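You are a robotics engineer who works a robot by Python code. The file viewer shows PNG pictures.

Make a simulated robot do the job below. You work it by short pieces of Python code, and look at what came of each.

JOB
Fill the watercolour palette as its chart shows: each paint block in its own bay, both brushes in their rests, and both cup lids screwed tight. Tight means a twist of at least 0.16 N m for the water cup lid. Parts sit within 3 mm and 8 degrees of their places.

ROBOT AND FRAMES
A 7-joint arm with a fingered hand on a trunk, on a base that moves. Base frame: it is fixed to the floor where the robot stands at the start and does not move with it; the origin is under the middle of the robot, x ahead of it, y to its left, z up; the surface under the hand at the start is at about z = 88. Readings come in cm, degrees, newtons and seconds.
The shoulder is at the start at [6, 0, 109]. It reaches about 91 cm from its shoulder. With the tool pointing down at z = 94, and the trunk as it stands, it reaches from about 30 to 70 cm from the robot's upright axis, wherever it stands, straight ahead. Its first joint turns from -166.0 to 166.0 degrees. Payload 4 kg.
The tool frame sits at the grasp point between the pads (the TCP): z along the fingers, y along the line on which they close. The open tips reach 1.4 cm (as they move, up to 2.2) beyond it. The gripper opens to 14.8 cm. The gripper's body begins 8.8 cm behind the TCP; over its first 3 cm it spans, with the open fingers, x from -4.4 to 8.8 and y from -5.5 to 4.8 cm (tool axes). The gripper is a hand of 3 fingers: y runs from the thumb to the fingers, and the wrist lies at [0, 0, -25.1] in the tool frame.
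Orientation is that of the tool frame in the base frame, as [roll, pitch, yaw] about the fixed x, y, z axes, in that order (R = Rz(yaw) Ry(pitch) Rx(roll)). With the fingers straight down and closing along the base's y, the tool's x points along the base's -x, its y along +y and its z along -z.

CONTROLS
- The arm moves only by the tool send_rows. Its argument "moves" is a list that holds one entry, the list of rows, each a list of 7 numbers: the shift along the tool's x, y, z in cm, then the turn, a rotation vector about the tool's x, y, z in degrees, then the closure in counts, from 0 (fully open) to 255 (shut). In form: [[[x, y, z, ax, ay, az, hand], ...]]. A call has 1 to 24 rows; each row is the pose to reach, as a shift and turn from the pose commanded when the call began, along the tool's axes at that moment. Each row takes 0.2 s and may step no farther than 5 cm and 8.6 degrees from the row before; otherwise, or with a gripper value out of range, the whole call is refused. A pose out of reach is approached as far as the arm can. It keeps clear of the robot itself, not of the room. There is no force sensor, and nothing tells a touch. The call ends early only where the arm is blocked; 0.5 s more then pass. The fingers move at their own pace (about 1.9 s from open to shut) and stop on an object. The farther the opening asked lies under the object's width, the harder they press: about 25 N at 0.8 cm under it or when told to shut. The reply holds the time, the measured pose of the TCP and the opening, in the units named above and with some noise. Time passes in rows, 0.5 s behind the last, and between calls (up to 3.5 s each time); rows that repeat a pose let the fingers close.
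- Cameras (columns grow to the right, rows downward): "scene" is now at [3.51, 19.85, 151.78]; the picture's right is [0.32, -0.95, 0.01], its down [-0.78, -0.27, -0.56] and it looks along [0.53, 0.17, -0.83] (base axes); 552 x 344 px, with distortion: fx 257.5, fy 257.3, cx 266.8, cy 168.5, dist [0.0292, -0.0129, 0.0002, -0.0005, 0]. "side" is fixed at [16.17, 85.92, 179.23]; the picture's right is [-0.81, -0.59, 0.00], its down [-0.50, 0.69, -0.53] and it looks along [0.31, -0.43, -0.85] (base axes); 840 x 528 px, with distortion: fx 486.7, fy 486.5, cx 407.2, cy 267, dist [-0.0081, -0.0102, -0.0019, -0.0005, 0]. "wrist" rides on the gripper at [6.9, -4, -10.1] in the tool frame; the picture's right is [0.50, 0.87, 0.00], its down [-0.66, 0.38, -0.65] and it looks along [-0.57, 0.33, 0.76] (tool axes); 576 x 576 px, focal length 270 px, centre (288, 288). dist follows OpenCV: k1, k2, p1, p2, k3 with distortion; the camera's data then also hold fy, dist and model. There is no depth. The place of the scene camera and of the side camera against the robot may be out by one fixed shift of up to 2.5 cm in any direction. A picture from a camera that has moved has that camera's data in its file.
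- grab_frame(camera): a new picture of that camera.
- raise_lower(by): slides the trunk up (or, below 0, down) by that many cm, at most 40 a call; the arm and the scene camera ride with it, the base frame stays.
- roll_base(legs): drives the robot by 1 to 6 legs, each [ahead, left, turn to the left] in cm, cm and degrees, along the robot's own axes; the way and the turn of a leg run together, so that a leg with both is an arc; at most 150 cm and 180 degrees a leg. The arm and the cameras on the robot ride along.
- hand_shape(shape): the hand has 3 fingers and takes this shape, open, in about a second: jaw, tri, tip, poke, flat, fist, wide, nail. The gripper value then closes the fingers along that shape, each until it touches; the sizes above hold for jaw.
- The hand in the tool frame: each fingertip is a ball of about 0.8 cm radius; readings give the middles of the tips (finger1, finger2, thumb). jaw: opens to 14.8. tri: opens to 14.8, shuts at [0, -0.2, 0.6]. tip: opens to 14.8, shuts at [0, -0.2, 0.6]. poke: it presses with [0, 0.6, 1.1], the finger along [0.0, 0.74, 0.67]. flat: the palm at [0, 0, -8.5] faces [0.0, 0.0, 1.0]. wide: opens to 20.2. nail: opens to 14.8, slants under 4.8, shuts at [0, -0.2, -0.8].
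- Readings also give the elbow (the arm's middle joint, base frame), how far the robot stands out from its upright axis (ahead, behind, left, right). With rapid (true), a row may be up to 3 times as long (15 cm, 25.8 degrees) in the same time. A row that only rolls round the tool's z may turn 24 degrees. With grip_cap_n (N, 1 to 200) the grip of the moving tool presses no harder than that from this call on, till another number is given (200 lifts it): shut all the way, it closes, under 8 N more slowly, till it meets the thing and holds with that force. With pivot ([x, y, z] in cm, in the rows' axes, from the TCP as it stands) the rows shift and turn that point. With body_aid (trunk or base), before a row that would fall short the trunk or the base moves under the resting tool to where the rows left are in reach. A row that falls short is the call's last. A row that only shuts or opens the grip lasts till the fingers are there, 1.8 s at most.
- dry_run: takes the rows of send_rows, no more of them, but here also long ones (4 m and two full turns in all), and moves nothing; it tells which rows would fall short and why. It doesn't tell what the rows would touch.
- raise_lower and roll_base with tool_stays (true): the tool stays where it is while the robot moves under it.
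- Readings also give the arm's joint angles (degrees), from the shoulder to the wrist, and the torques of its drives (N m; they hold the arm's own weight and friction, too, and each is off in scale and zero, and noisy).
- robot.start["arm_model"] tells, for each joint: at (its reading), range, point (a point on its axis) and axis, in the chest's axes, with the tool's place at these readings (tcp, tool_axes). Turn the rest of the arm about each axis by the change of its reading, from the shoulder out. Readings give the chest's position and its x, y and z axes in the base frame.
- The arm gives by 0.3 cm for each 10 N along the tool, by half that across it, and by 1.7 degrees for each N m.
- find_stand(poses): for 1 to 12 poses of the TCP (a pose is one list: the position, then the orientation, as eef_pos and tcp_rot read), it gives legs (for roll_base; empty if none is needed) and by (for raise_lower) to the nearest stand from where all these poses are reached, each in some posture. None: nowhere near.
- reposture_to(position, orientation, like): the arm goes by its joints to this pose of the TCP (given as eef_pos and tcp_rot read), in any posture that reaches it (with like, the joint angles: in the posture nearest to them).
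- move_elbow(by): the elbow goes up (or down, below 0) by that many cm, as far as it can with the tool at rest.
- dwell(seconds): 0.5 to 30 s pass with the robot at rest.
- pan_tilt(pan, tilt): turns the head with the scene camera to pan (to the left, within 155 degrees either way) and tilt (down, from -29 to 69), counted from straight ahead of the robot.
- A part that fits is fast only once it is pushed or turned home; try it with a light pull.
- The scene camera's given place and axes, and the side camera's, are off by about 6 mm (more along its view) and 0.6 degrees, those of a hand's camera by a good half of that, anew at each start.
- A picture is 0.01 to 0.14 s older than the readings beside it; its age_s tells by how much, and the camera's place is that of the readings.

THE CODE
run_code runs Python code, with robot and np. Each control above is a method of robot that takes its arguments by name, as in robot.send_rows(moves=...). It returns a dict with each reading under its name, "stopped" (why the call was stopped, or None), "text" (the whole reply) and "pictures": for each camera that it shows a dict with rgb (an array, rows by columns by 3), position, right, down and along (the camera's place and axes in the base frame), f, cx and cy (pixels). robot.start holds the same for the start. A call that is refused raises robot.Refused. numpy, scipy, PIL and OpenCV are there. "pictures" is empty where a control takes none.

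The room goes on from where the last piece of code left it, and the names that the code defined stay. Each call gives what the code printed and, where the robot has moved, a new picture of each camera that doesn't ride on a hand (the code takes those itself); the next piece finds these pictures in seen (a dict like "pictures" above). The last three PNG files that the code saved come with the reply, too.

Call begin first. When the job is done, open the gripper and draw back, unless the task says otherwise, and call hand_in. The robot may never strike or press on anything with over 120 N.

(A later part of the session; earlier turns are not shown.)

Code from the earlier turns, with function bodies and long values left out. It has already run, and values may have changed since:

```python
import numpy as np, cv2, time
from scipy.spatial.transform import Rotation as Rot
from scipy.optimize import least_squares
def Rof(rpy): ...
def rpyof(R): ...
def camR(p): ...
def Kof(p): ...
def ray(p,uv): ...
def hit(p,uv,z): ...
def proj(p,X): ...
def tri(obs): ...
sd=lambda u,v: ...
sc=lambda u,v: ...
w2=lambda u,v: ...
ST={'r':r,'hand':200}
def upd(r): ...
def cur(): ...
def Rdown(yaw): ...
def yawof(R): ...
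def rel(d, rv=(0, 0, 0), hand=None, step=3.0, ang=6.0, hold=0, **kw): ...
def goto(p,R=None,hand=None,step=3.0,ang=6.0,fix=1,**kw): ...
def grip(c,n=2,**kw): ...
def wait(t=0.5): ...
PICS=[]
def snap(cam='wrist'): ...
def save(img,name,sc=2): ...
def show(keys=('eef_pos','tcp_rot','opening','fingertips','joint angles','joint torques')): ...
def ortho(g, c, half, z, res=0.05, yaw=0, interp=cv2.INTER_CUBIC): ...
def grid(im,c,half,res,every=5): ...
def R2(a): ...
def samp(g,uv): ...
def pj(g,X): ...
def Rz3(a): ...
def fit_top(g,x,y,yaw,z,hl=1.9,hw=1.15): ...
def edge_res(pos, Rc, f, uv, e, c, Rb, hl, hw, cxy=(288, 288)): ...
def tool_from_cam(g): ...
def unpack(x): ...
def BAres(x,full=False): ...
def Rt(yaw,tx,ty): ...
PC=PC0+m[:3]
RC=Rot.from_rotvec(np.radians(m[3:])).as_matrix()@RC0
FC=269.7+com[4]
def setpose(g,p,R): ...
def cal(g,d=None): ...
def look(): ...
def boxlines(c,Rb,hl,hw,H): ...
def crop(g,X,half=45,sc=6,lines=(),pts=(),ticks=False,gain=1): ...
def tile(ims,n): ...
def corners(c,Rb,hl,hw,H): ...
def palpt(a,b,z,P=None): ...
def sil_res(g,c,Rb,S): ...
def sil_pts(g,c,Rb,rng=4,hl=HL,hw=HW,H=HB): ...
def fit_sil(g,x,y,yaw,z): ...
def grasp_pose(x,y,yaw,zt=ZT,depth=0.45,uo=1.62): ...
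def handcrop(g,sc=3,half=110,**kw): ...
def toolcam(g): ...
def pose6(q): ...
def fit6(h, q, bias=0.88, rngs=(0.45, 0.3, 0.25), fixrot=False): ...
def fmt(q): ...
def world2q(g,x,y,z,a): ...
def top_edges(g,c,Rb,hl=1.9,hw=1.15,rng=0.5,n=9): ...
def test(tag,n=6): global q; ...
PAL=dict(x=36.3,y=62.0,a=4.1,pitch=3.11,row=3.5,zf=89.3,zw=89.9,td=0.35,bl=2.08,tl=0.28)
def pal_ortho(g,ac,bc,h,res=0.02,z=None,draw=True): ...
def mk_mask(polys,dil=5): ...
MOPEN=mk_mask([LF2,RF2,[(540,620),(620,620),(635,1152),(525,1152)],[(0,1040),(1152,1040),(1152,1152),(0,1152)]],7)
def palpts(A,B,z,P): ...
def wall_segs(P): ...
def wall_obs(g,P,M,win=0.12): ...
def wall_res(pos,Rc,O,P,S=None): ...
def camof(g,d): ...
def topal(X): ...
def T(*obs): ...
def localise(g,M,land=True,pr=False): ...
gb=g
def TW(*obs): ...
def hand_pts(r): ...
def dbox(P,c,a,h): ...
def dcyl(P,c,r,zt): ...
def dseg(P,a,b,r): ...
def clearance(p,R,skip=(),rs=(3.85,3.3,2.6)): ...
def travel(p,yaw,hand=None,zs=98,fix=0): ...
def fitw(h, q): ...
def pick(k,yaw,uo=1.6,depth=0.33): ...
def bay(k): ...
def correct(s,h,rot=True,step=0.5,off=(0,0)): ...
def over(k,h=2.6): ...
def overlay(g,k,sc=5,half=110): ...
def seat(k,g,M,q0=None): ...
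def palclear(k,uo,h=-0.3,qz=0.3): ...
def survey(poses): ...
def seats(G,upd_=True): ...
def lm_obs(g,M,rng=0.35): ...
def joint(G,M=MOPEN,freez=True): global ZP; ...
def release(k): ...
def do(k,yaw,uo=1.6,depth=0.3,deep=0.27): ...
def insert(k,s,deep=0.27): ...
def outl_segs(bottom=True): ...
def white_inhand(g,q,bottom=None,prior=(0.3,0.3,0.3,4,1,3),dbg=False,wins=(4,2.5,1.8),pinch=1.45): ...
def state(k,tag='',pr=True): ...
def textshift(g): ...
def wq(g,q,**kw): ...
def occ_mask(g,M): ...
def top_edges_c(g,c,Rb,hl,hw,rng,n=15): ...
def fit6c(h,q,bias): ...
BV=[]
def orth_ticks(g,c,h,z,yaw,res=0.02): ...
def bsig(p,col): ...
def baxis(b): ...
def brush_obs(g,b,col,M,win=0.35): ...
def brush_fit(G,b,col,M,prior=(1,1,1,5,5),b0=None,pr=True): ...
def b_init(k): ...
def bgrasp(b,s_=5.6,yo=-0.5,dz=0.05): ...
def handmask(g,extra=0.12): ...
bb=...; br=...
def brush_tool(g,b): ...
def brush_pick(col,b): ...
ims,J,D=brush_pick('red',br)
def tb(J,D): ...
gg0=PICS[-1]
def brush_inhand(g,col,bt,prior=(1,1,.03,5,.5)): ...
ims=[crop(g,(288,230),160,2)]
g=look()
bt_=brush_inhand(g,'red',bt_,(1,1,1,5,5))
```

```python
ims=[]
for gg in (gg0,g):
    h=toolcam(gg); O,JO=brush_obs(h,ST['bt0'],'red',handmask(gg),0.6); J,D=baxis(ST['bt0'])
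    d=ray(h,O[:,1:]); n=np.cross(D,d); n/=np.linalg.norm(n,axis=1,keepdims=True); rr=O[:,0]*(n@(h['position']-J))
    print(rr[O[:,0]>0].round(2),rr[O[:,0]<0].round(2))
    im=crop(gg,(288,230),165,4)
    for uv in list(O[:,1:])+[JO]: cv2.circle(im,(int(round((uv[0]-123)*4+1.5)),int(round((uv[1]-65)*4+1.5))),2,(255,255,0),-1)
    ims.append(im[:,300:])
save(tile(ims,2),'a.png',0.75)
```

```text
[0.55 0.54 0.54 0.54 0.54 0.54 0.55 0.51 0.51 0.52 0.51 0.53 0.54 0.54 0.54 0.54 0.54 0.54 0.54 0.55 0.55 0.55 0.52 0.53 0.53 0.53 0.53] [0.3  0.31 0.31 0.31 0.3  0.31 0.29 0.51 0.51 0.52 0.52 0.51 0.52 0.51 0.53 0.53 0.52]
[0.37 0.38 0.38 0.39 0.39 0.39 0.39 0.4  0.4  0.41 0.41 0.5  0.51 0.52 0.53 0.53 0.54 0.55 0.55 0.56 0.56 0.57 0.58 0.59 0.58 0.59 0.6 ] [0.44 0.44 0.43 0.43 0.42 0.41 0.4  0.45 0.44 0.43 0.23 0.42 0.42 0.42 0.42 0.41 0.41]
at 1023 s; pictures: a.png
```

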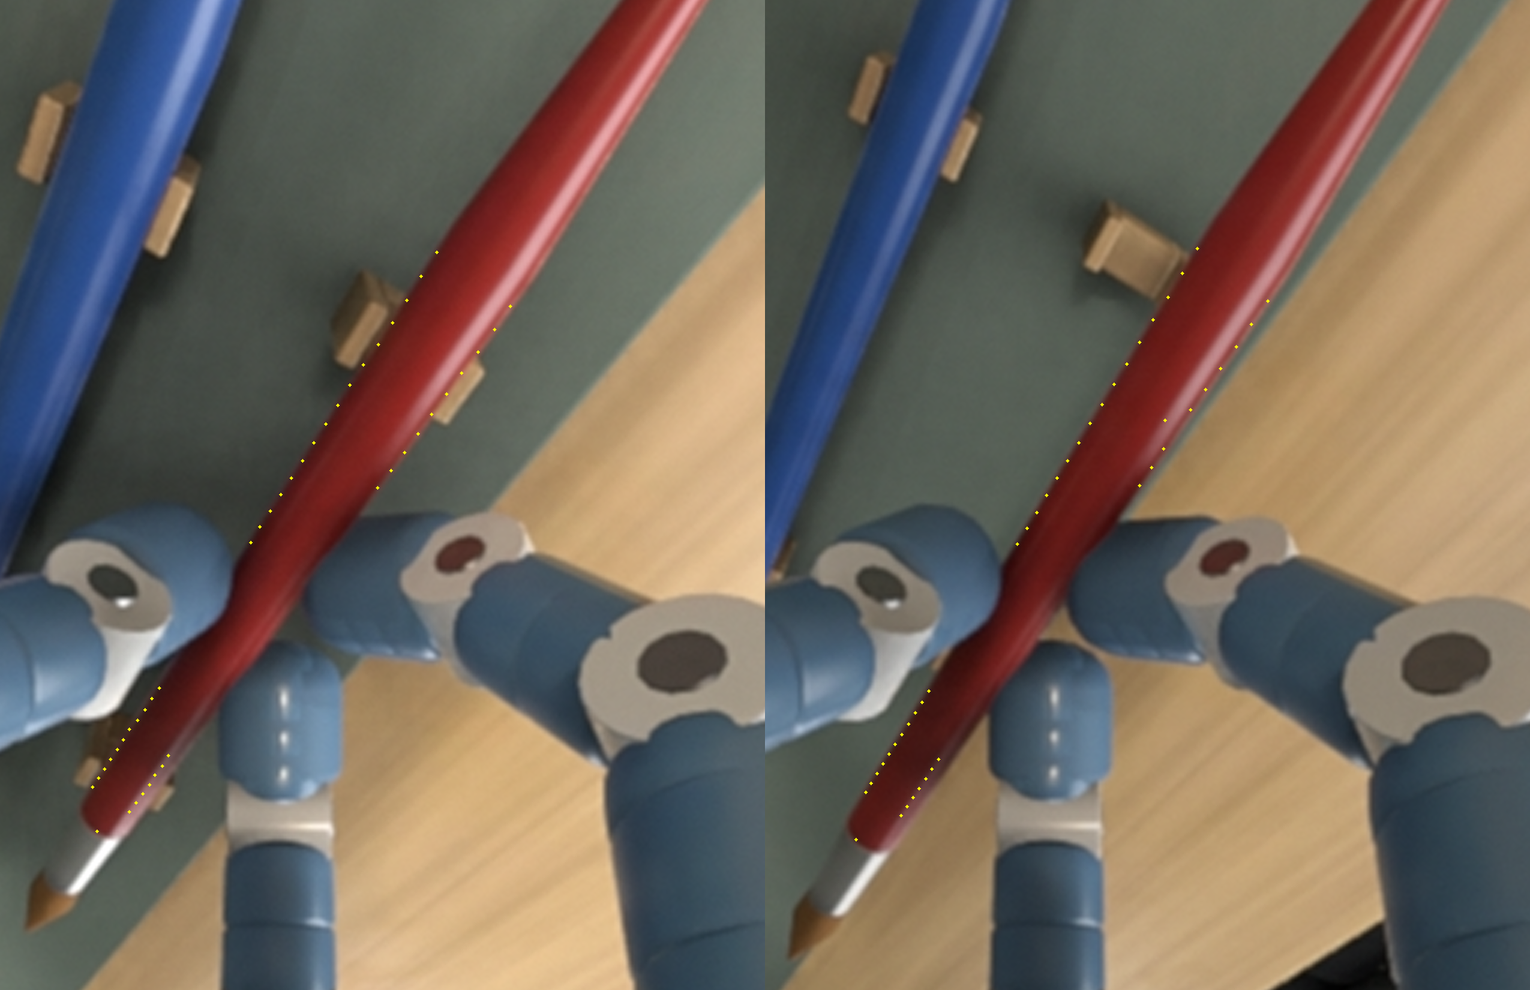

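```python
def binhand(g,col,x,R_=0.535,pr=True):
    # x: lateral offset, yaw, pitch of the brush about the grip point ST['bmid']
    h=toolcam(g); M=handmask(g)
    def mk(x):
        b=np.r_[0,0,0,x[1],x[2]]; _,D=baxis(b); b[:3]=ST['bmid']+[0,x[0],0]-5.6*D; return b
    for win in (0.5,0.3):
        O,JO=brush_obs(h,mk(x),col,M,win); O=O[(O[:,0]>0)|(O[:,2]<230)]
        def res(x):
            J,D=baxis(mk(x)); d=ray(h,O[:,1:]); n=np.cross(D,d); n/=np.linalg.norm(n,axis=1,keepdims=True); r=list((O[:,0]*(n@(h['position']-J))-R_)/0.03)
            if JO is not None:
                v=h['position']-J; v-=D*(v@D); v/=np.linalg.norm(v); u0=pj(h,J+v*.5); t=pj(h,J+v*.5+0.1*D)-u0; r.append(((JO-u0)@t)/(t@t)*0.1/0.02)
            return np.r_[r,x/[.3,3,5]]
        o=least_squares(res,x,loss='soft_l1'); x=o.x
    if pr: print('   in hand',x.round(2),len(O),JO is not None,round(np.median(abs(o.fun))*.03,3))
    ST['bx']=x; return mk(x)
ST['bmid']=J+5.6*D
binhand(gg0,'red',np.zeros(3)); binhand(PICS[-2],'red',np.zeros(3)); bt_=binhand(g,'red',np.zeros(3))
RESTA={'red':-8.1,'blue':-11.1}; ZB=90.6
def bstate(col,tag=''):
    g=look(); bt_=binhand(g,col,ST['bx'],pr=False); M=handmask(g); J,D=baxis(bt_); h=toolcam(g)
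    for s_ in np.arange(-4.6,14.7,0.4):
        X=J+s_*D; dep=(X-PC)@RC[:,2]; cv2.circle(M,tuple(np.round(pj(h,X)).astype(int)),int(0.75*FC/dep*np.linalg.norm(X-PC)/dep),1,-1)
    localise(g,M); Jw=g['tp']+g['tR']@J; Dw=g['tR']@D; mid=Jw+5.6*Dw; Dp=Rz3(PAL['a']).T@Dw
    e=topal(mid)-[RESTA[col],0.2,ZB]; rv=np.array([np.degrees(np.arcsin(Dp[2])),0,np.degrees(np.arctan2(-Dp[0],Dp[1]))])
    print('%-6s e %s pitch %.1f yaw %.1f | %s | n %d lm %d'%(tag,e.round(2),rv[0],rv[2],ST['bx'].round(2),g['loc']['n'],g['loc']['lm']))
    return dict(g=g,e=e,rv=rv,bot=mid)
def bcorrect(s,h,step=0.6,lev=1.0):
    g=s['g']; d=g['tR'].T@Rz3(PAL['a'])@(np.array([0,0,h])-s['e']); rv=g['tR'].T@Rz3(PAL['a'])@(-s['rv']*[lev,0,1]); piv=g['tR'].T@(s['bot']-g['tp'])
    return rel(d+piv-Rot.from_rotvec(np.radians(rv)).apply(piv),rv,step=step)
yaw=PAL['a']-90; R=Rdown(yaw)
travel(palpt(-8.1,0.2,ZB+3.5)-R@ST['bmid'],yaw,zs=98); s=bstate('red'); show()
bcorrect(s,1.5); s=bstate('red'); save(s['g']['rgb'],'a.png',2)
```

```text
in hand [ 0.01 -0.36 -0.09] 38 True 0.006
   in hand [ 0.06 -0.78  3.18] 39 True 0.009
   in hand [ 0.05 -0.76  3.42] 39 True 0.018
       e [ 0.17 -0.03  3.65] pitch -4.3 yaw 0.2 | [ 0.09 -0.18  4.44] | n 4 lm 6
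{'eef_pos': [28.63, 61.57, 94.94], 'tcp_rot': [-179.9, -0.1, 94.1], 'opening': 1.44, 'fingertips': [[1.13, 0.82, 0.42], [-1.02, 0.8, 0.5], [-0.05, -1.5, 0.63]], 'joint angles': [-50.3, 24.8, 3.4, 105.2, -0.6, 49.7, 49.2], 'joint torques': [-0.38, -14.22, -0.69, -6.13, 0.04, -0.04, 0.02]}
       e [ 0.03 -0.01  1.41] pitch -0.0 yaw -0.3 | [ 0.09 -0.18  4.51] | n 8 lm 9
at 1032 s; pictures: scene, side, a.png
```

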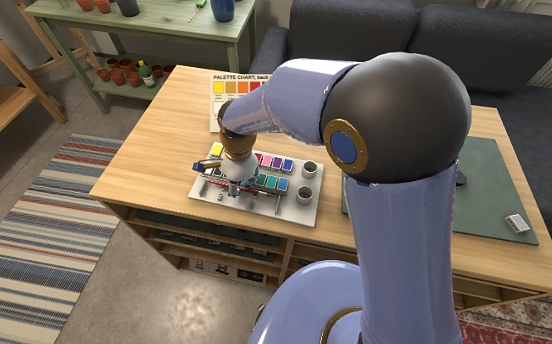

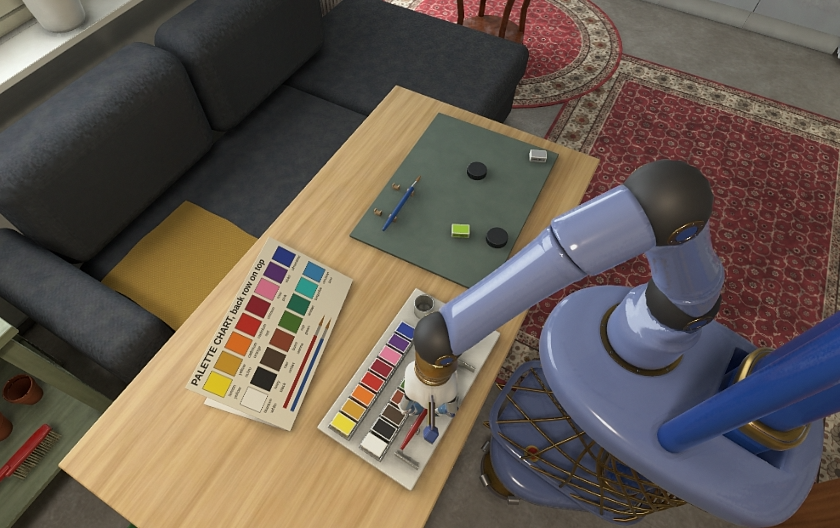

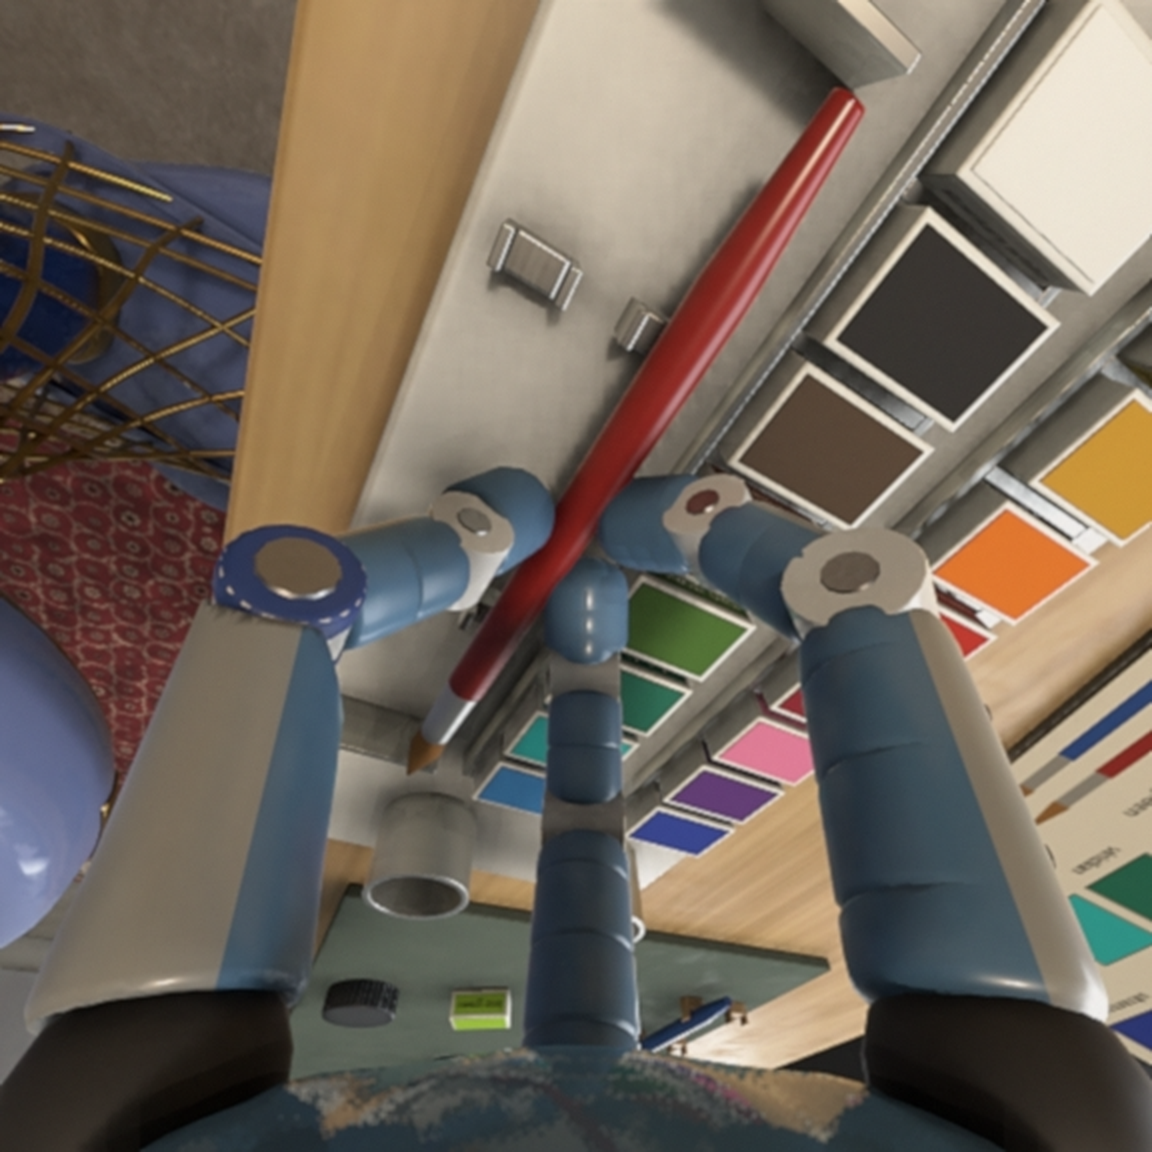

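```python
def bcrop(s,col):
    g=s['g']; b=binhand(g,col,ST['bx'],pr=False); J,D=baxis(b); J=g['tp']+g['tR']@J; D=g['tR']@D
    return crop(g,(330,210),190,2,pts=[J+14.6*D,J-4.6*D,palpt(RESTA[col]-.735,4.7,90.65),palpt(RESTA[col]+.735,4.7,90.65)])
bcorrect(s,0.7); s=bstate('red'); ims=[bcrop(s,'red')]
bcorrect(s,0.35); s=bstate('red')
bcorrect(s,0.08); s=bstate('red'); ims.append(bcrop(s,'red')); show(('fingertips',))
save(tile(ims,2),'a.png',1)
```

```text
e [0.   0.04 0.74] pitch -0.1 yaw 0.3 | [ 0.1  -0.25  4.51] | n 8 lm 9
       e [-0.06 -0.01  0.34] pitch -1.1 yaw -0.2 | [ 0.11 -0.26  5.41] | n 7 lm 10
       e [-0.01 -0.02  0.18] pitch -1.0 yaw 0.2 | [ 0.17 -0.69  6.24] | n 7 lm 10
{'fingertips': [[1.08, 0.75, 0.42], [-0.9, 0.8, 0.4], [-0.05, -1.5, 0.63]]}
at 1036 s; pictures: scene, side, a.png
```

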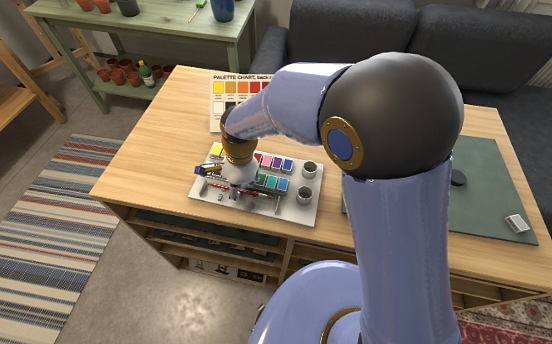

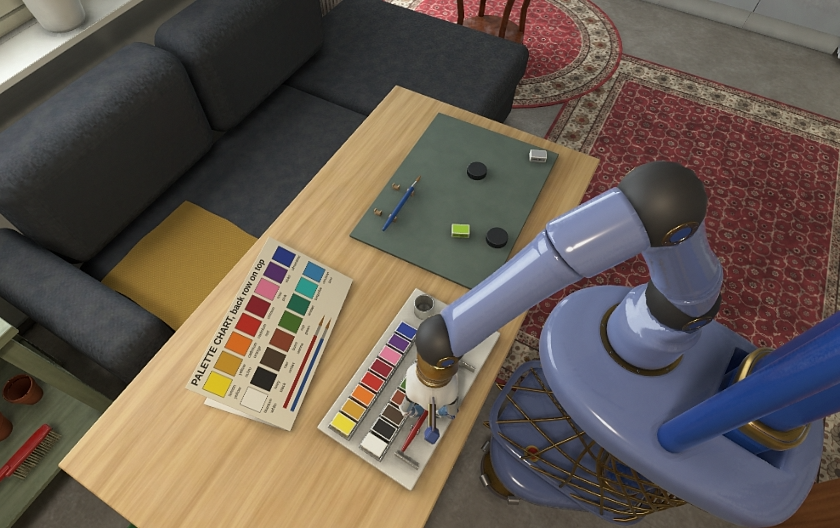

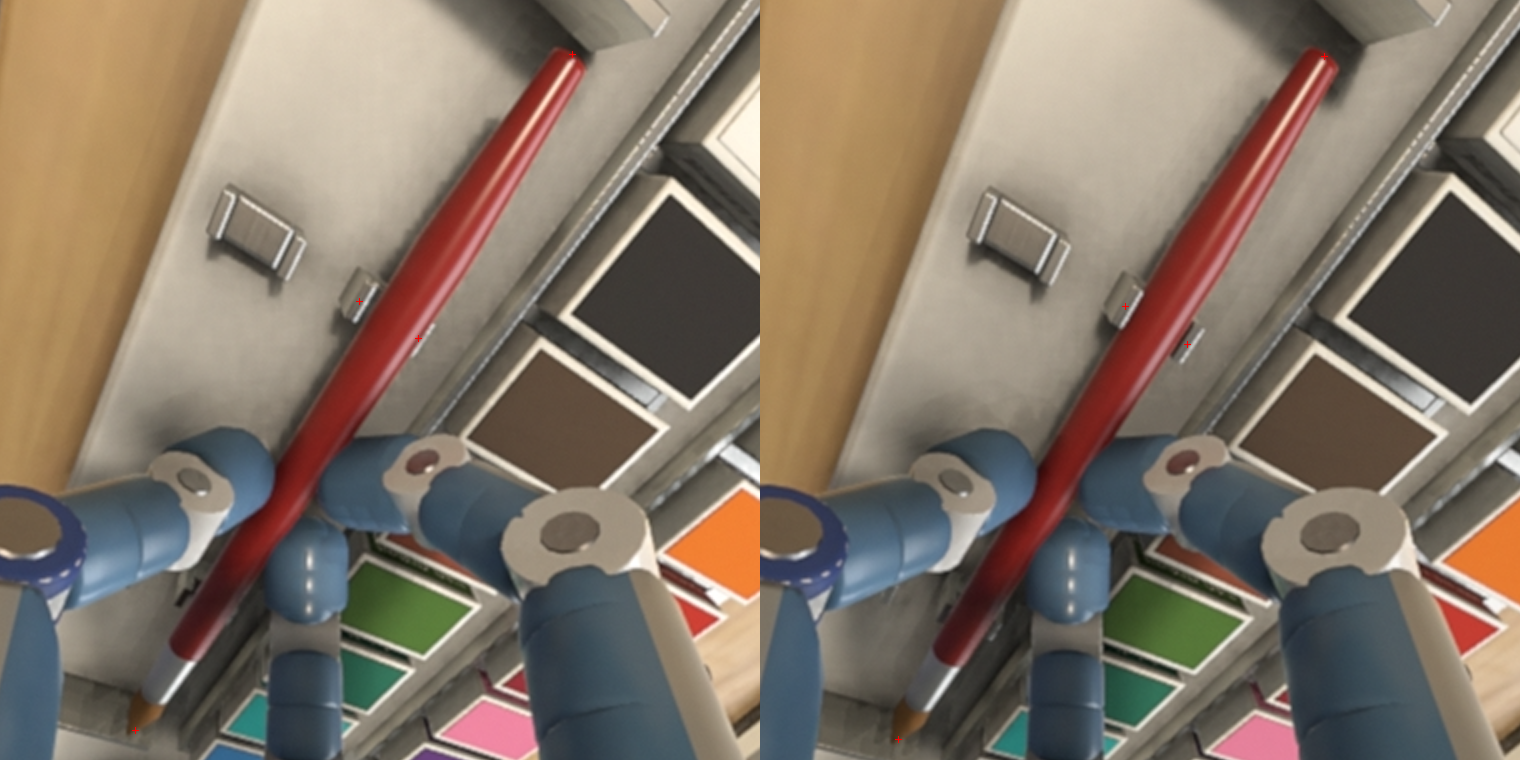

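```python
grip(208,n=3); g=look(); rel([0,0,-2.5],step=0.5); grip(152)
travel((33,62,98),-26); g=localise(look(),MOPEN,pr=True)
def pal_brush_view(g):
    im=orth_ticks(g,palpt(-9.6,0,0)[:2],(3.0,12),90.6,PAL['a'])
    for a0 in (1.5,-1.5):
        for b in (9.22,-5.4,-10.0): cv2.drawMarker(im,(int((12-b)/.02),int((3-a0)/.02)),(0,255,0),cv2.MARKER_CROSS,14,1)
    return im
g2=g; travel((33,56,98),-26); g3=localise(look(),MOPEN)
save(np.vstack([pal_brush_view(g2),pal_brush_view(g3)]),'a.png',1)
```

```text
loc [ 0.127 -0.    -0.027 -0.006  0.122  0.016] 10 14 [0.014 0.011 0.014]
at 1046 s; pictures: scene, side, a.png
```

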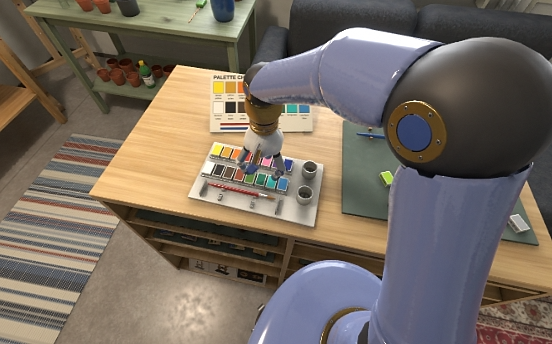

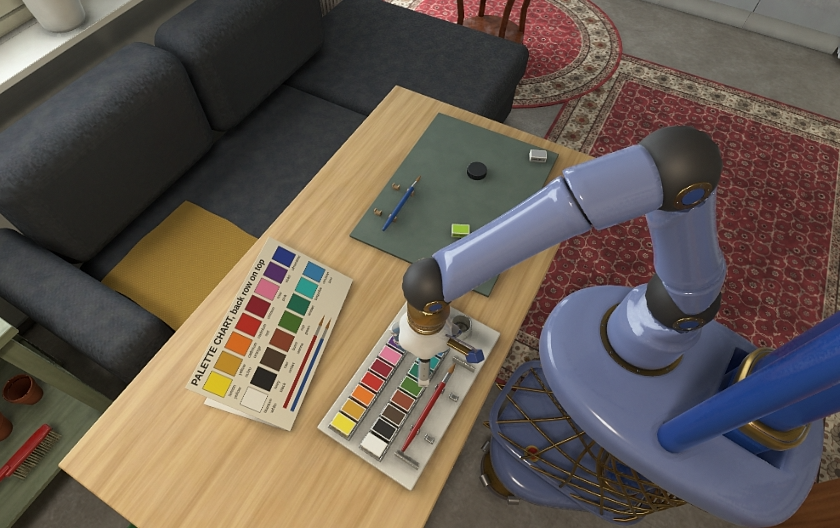

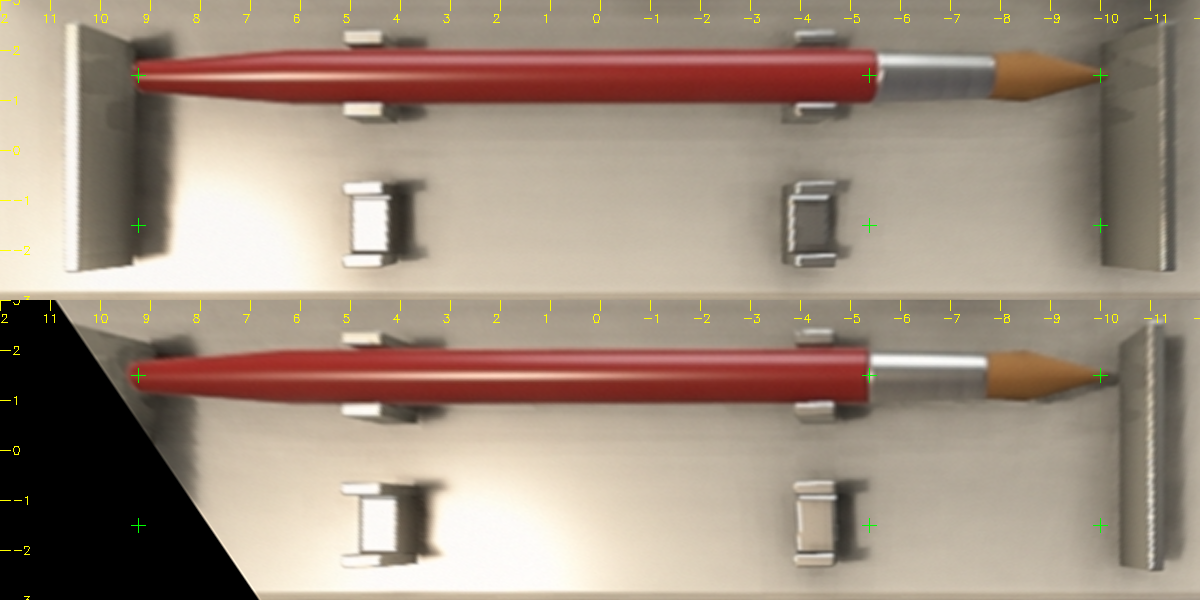

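```python
def brush_pick(col,b,xo=-0.5):
    b0=b.copy(); b0[2]=90.27; b0[4]=0; tgt=np.array([xo,-0.48,0.58])
    def meas():
        g=look(); b=brush_fit([g],b0,col,handmask(g),prior=(1,1,.01,5,.05)); J,D=brush_tool(g,b); c=J+5.6*D; print('mid in tool',c,D); return g,J,D,c
    g,J,D,c=meas(); assert np.linalg.norm((c-tgt)[:2])<0.7
    rel((c-tgt)*[1,1,0.5],[0,0,np.degrees(np.arctan2(D[1],D[0]))],step=0.7); g,J,D,c=meas()
    rel(c-tgt,step=0.6); g,J,D,c=meas(); ims=[crop(g,(288,230),160,2)]
    grip(234,n=3,grip_cap_n=3); wait(1); g,J,D,c=meas(); ims.append(crop(g,(288,230),160,2)); ST['bmid']=c
    return ims,g
p,yaw=bgrasp(bb,6.1); travel(p+[0,0,2.5],yaw,hand=204); ims,gg0=brush_pick('blue',bb); show(('opening','fingertips'))
binhand(gg0,'blue',np.zeros(3),0.55)
rel([0,0,-1.2],step=0.4); rel([0,0,-3],step=1); g=look(); binhand(g,'blue',np.zeros(3),0.55); ims.append(crop(g,(288,230),160,2))
save(tile(ims,2),'a.png',1)
for tilt in (0,6,10,14):
    R=Rot.from_euler('y',-tilt,degrees=True).as_matrix()@Rdown(-90); p=np.array([-11.1,0.2,ZB+0.12])-R@ST['bmid']
    P=np.vstack([hand_pts(r_) for r_ in (1.5,2.15)])@R.T+p
    print(tilt,'to red',round(dseg(P,np.array([-8.1,-9,ZB]),np.array([-8.1,9,ZB]),.55)-.85,2),'lowest',round(P[:,2].min()-.85,2))
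```

```text
brush [61.947 19.491 90.267 98.018 -0.007] [(56, True)] 0.022
mid in tool [-0.521 -0.64   2.915] [ 1.     0.007 -0.004]
brush [61.946 19.514 90.266 98.242 -0.009] [(56, True)] 0.032
mid in tool [-0.664 -0.377  1.646] [ 1.    -0.005  0.003]
brush [61.923 19.524 90.267 98.283 -0.006] [(52, True)] 0.03
mid in tool [-0.495 -0.415  0.575] [ 1.    -0.004  0.004]
brush [61.918 19.488 90.267 98.41  -0.005] [(41, True)] 0.024
mid in tool [-0.505 -0.43   0.595] [ 1.    -0.007  0.004]
{'opening': 1.62, 'fingertips': [[1.22, 0.61, 0.58], [-1.37, 0.78, 0.55], [-0.06, -1.58, 0.62]]}
   in hand [ 0.02 -0.66  0.37] 33 True 0.012
   in hand [ 0.07 -1.34 -0.77] 36 True 0.012
0 to red 0.01 lowest 89.87
6 to red 0.11 lowest 89.69
10 to red 0.16 lowest 89.57
14 to red 0.21 lowest 89.45
at 1060 s; pictures: scene, side, a.png
```

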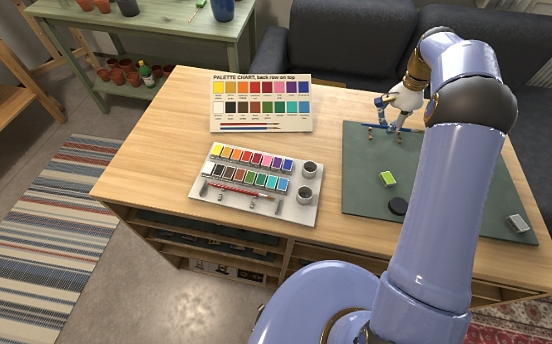

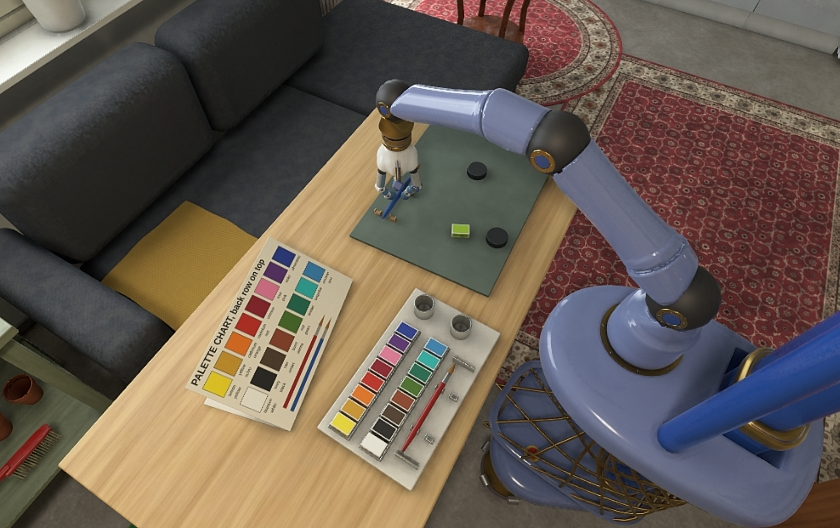

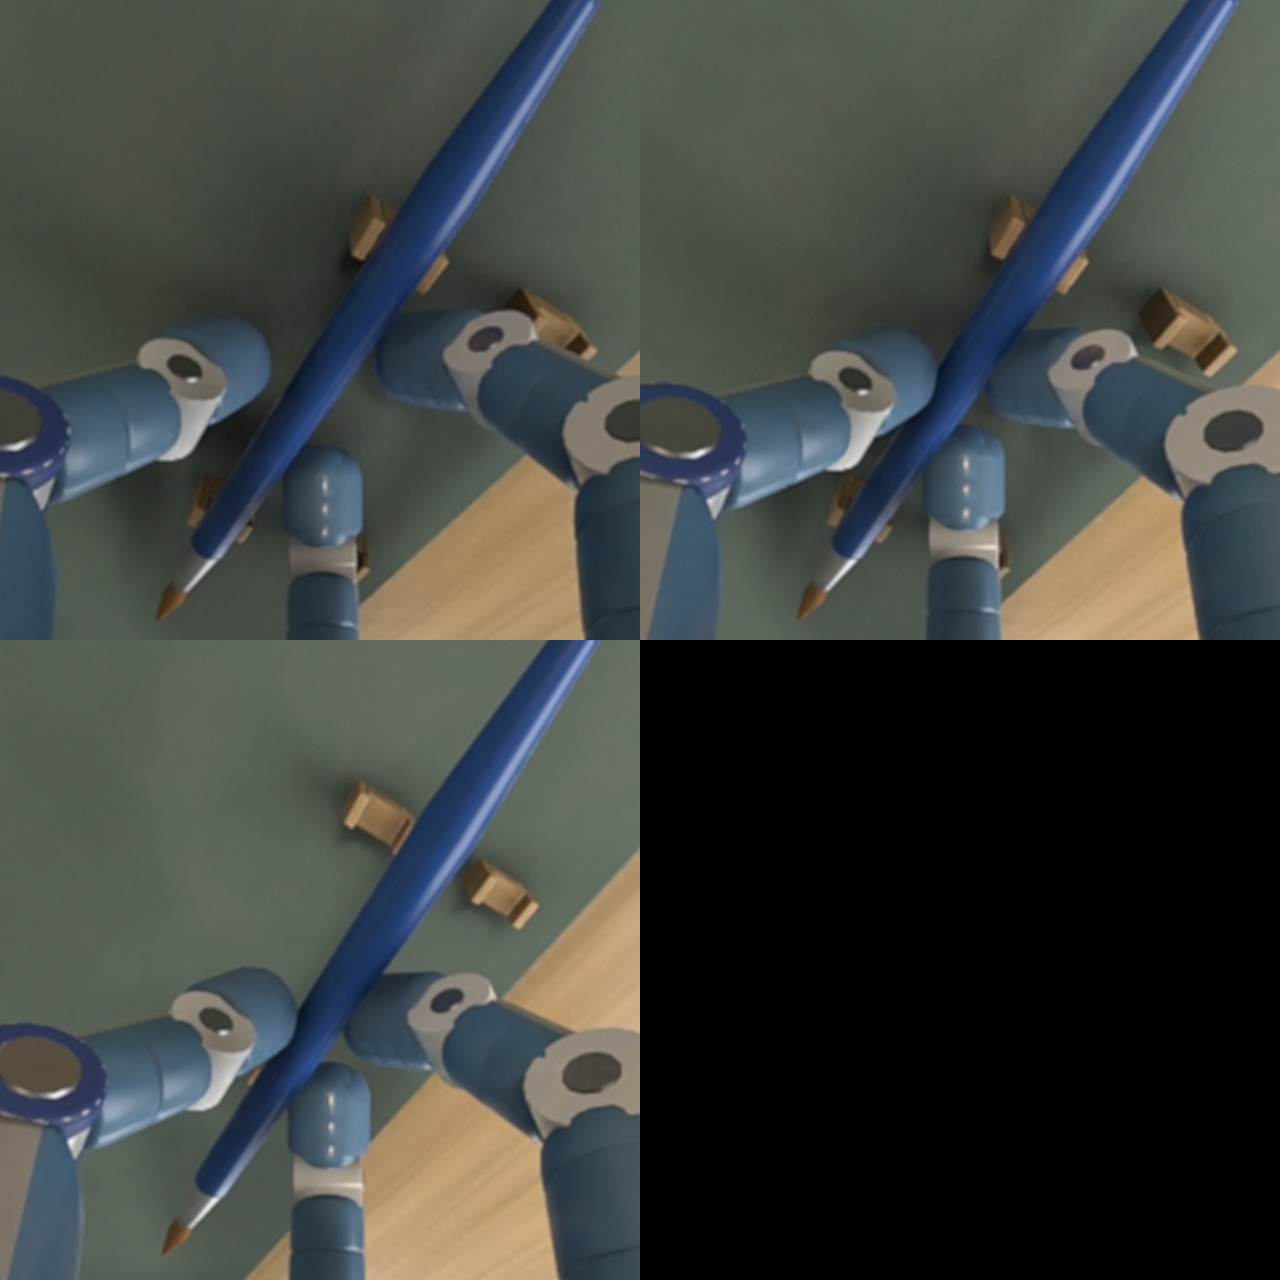

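```python
_bi=binhand
def binhand(g,col,x,R_=None,pr=True): return _bi(g,col,x,R_ or (0.55 if col=='blue' else 0.535),pr)
yaw=PAL['a']-90; R=Rdown(yaw)
travel(palpt(-11.1,0.2,ZB+4.5)-R@ST['bmid'],yaw,zs=98)
R=Rz3(PAL['a'])@Rot.from_euler('y',-10,degrees=True).as_matrix()@Rdown(-90)
goto(palpt(-11.1,0.2,ZB+3.0)-R@ST['bmid'],R,fix=0,ang=3); s=bstate('blue'); show()
bcorrect(s,1.5); s=bstate('blue'); bcorrect(s,0.7); s=bstate('blue'); ims=[bcrop(s,'blue')]
assert np.abs(s['e'][:2]).max()<0.25
bcorrect(s,0.35); s=bstate('blue'); bcorrect(s,0.13); s=bstate('blue'); ims.append(bcrop(s,'blue'))
save(tile(ims,2),'a.png',1)
```

```text
e [ 0.13 -0.14  3.11] pitch 1.3 yaw 0.7 | [ 0.1  -0.58 -1.11] | n 5 lm 6
{'eef_pos': [25.47, 61.69, 94.3], 'tcp_rot': [170.0, -0.3, 93.9], 'opening': 1.61, 'fingertips': [[1.13, 0.82, 0.38], [-1.03, 0.81, 0.5], [-0.06, -1.58, 0.62]], 'joint angles': [-60.5, 19.5, 1.1, 115.6, -12.6, 39.4, 66.6], 'joint torques': [-0.24, -12.28, -0.92, -5.93, -0.05, -0.08, -0.01]}
       e [0.   0.07 1.45] pitch -0.1 yaw -0.0 | [ 0.09 -0.55 -1.01] | n 5 lm 7
       e [ 0.   -0.    0.65] pitch -0.1 yaw -0.0 | [ 0.09 -0.52 -1.  ] | n 4 lm 7
       e [-0.01 -0.09  0.3 ] pitch -2.2 yaw -0.8 | [ 0.11 -0.15  1.24] | n 6 lm 7
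       e [0.03 0.03 0.2 ] pitch 0.6 yaw -0.1 | [ 0.1  -0.19  0.41] | n 6 lm 7
at 1073 s; pictures: scene, side, a.png
```

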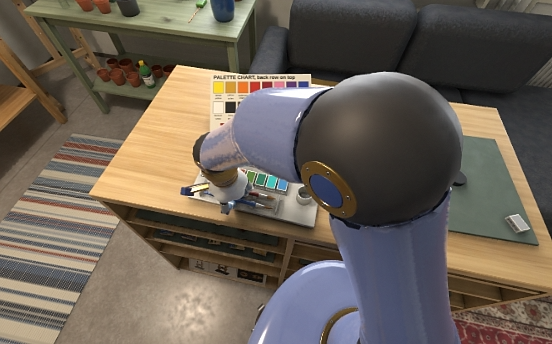

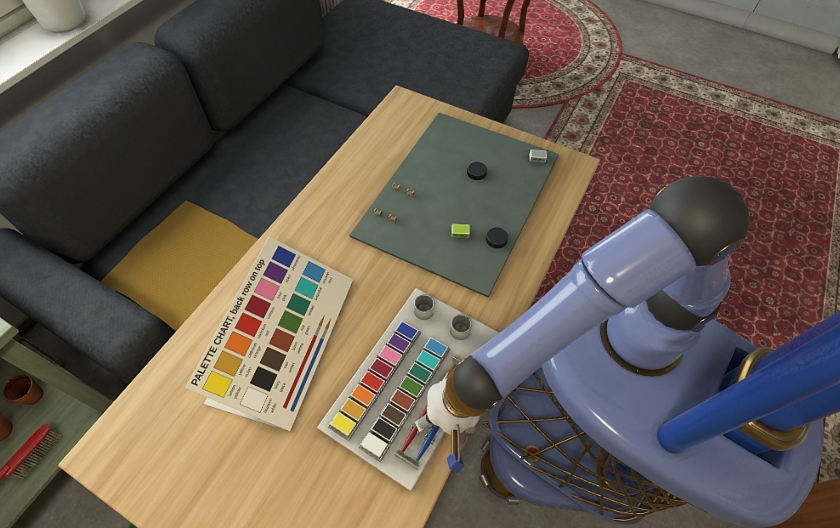

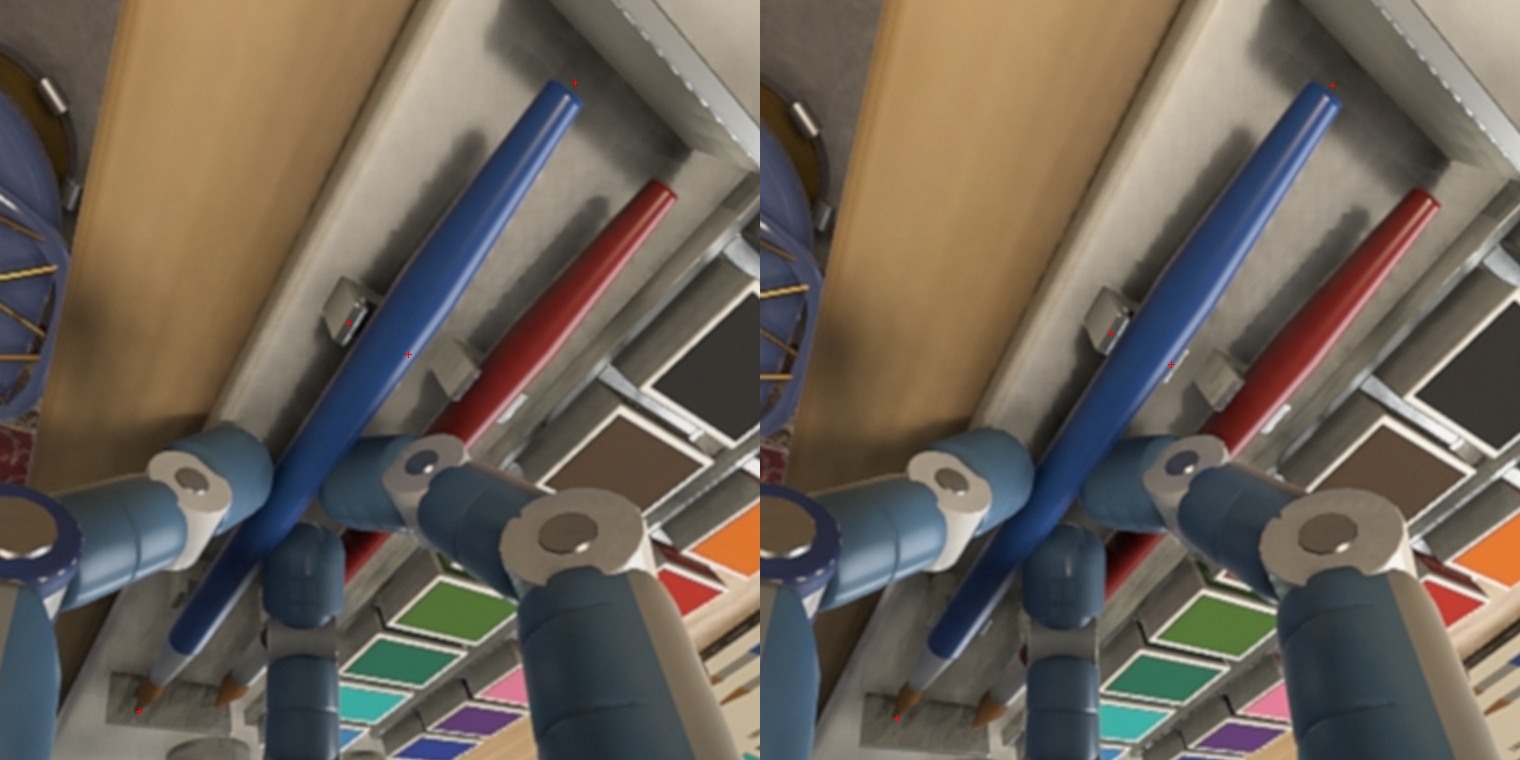

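```python
s['e']=s['e']-[0,0.12,0]; bcorrect(s,0.13,lev=0); s=bstate('blue')
grip(210,n=3); g=look(); rel([0,0,-2.5],step=0.5); grip(152)
p0,R0=cur(); goto(p0+[1,0,3],Rdown(PAL['a']-90),fix=0)
travel((33,66,98),-26); g2=localise(look(),MOPEN,pr=True)
travel((33,56,98),-26); g3=localise(look(),MOPEN)
save(np.vstack([pal_brush_view(g2),pal_brush_view(g3)]),'a.png',1)
```

```text
e [0.06 0.11 0.09] pitch -0.5 yaw -0.1 | [ 0.12 -0.33  1.44] | n 6 lm 7
  loc [ 0.116 -0.06  -0.01   0.017  0.16  -0.028] 9 13 [0.016 0.01  0.014]
at 1085 s; pictures: scene, side, a.png
```

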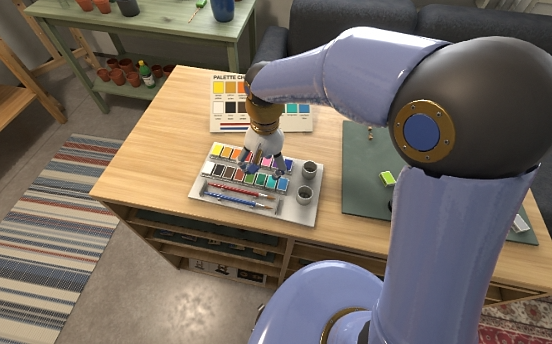

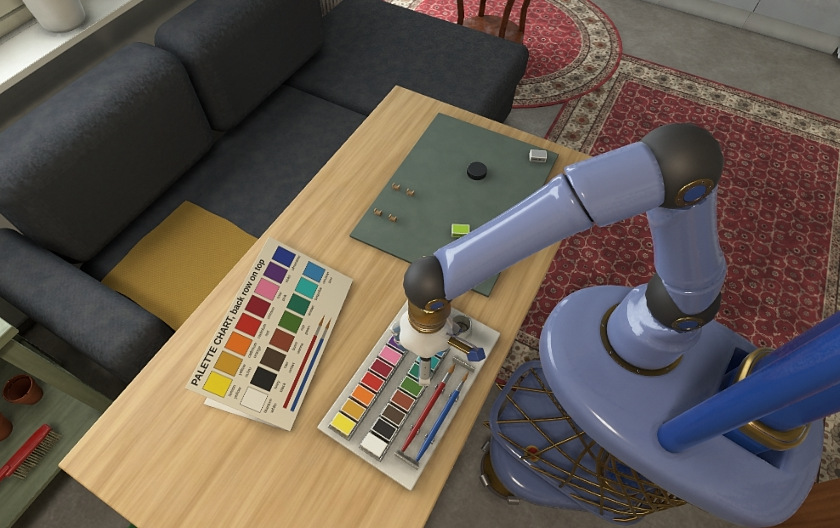

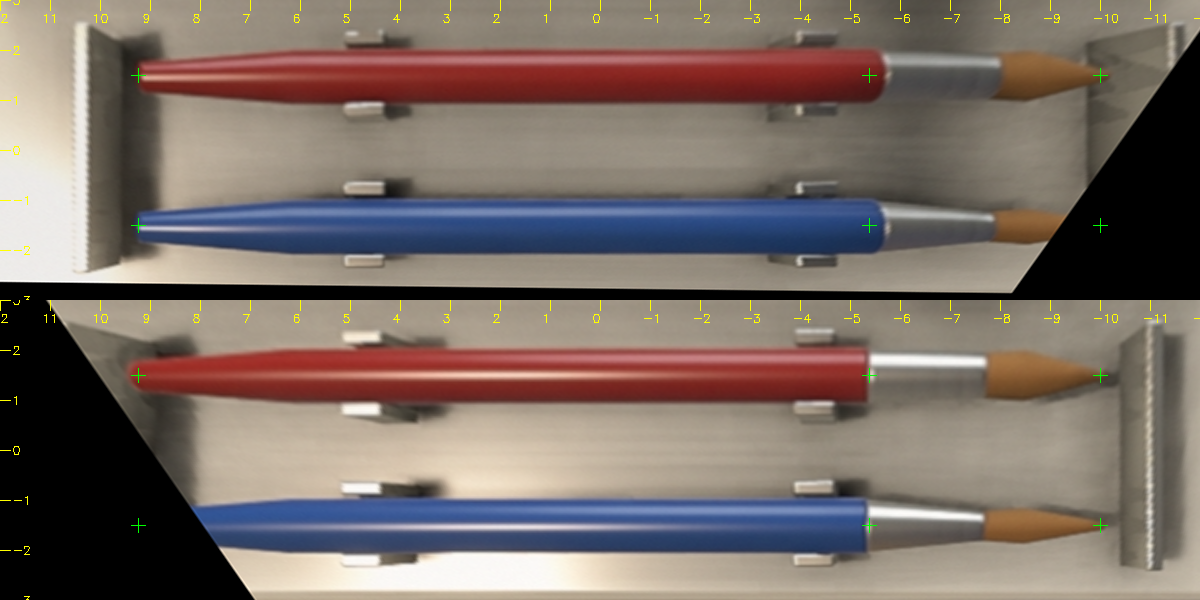

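```python
CV=[]
for pos,yaw in (((32,50,97),64),((40.5,50.5,97),64),((36.5,44,98),64),((38,47,97),-26),((44,46,97),-26),((30,48,97),-116)):
    travel(pos,yaw,zs=97); g=localise(look(),MOPEN,pr=True); CV.append(g)
CUP={'back':np.array([40.65,44.95]),'front':np.array([32.05,44.35])}
save(np.vstack([np.hstack([grid(ortho(g,CUP[k],2.8,92.7,0.025),CUP[k],2.8,0.025,1) for g in CV]) for k in CUP]),'a.png',1)
save(tile([crop(CV[2],np.r_[CUP['back'],91.5],75,4),crop(CV[3],np.r_[CUP['back'],91.5],75,4)],2),'b.png',1)
```

```text
loc [ 0.028 -0.049 -0.034 -0.002  0.013 -0.057] 9 5 [0.015 0.021 0.03 ]
  loc [ 0.023  0.067  0.034  0.015 -0.023  0.016] 6 5 [0.014 0.021 0.03 ]
  loc [ 0.005 -0.007 -0.041 -0.013  0.002 -0.005] 5 2 [0.019 0.036 0.041]
  loc [ 0.129 -0.    -0.002  0.034 -0.015 -0.073] 9 7 [0.014 0.011 0.024]
  loc [-0.01   0.021 -0.01   0.026  0.008  0.037] 7 6 [0.013 0.014 0.026]
  loc [ 0.017 -0.     0.023  0.011  0.023 -0.026] 3 6 [0.012 0.011 0.023]
at 1102 s; pictures: scene, side, a.png, b.png
```

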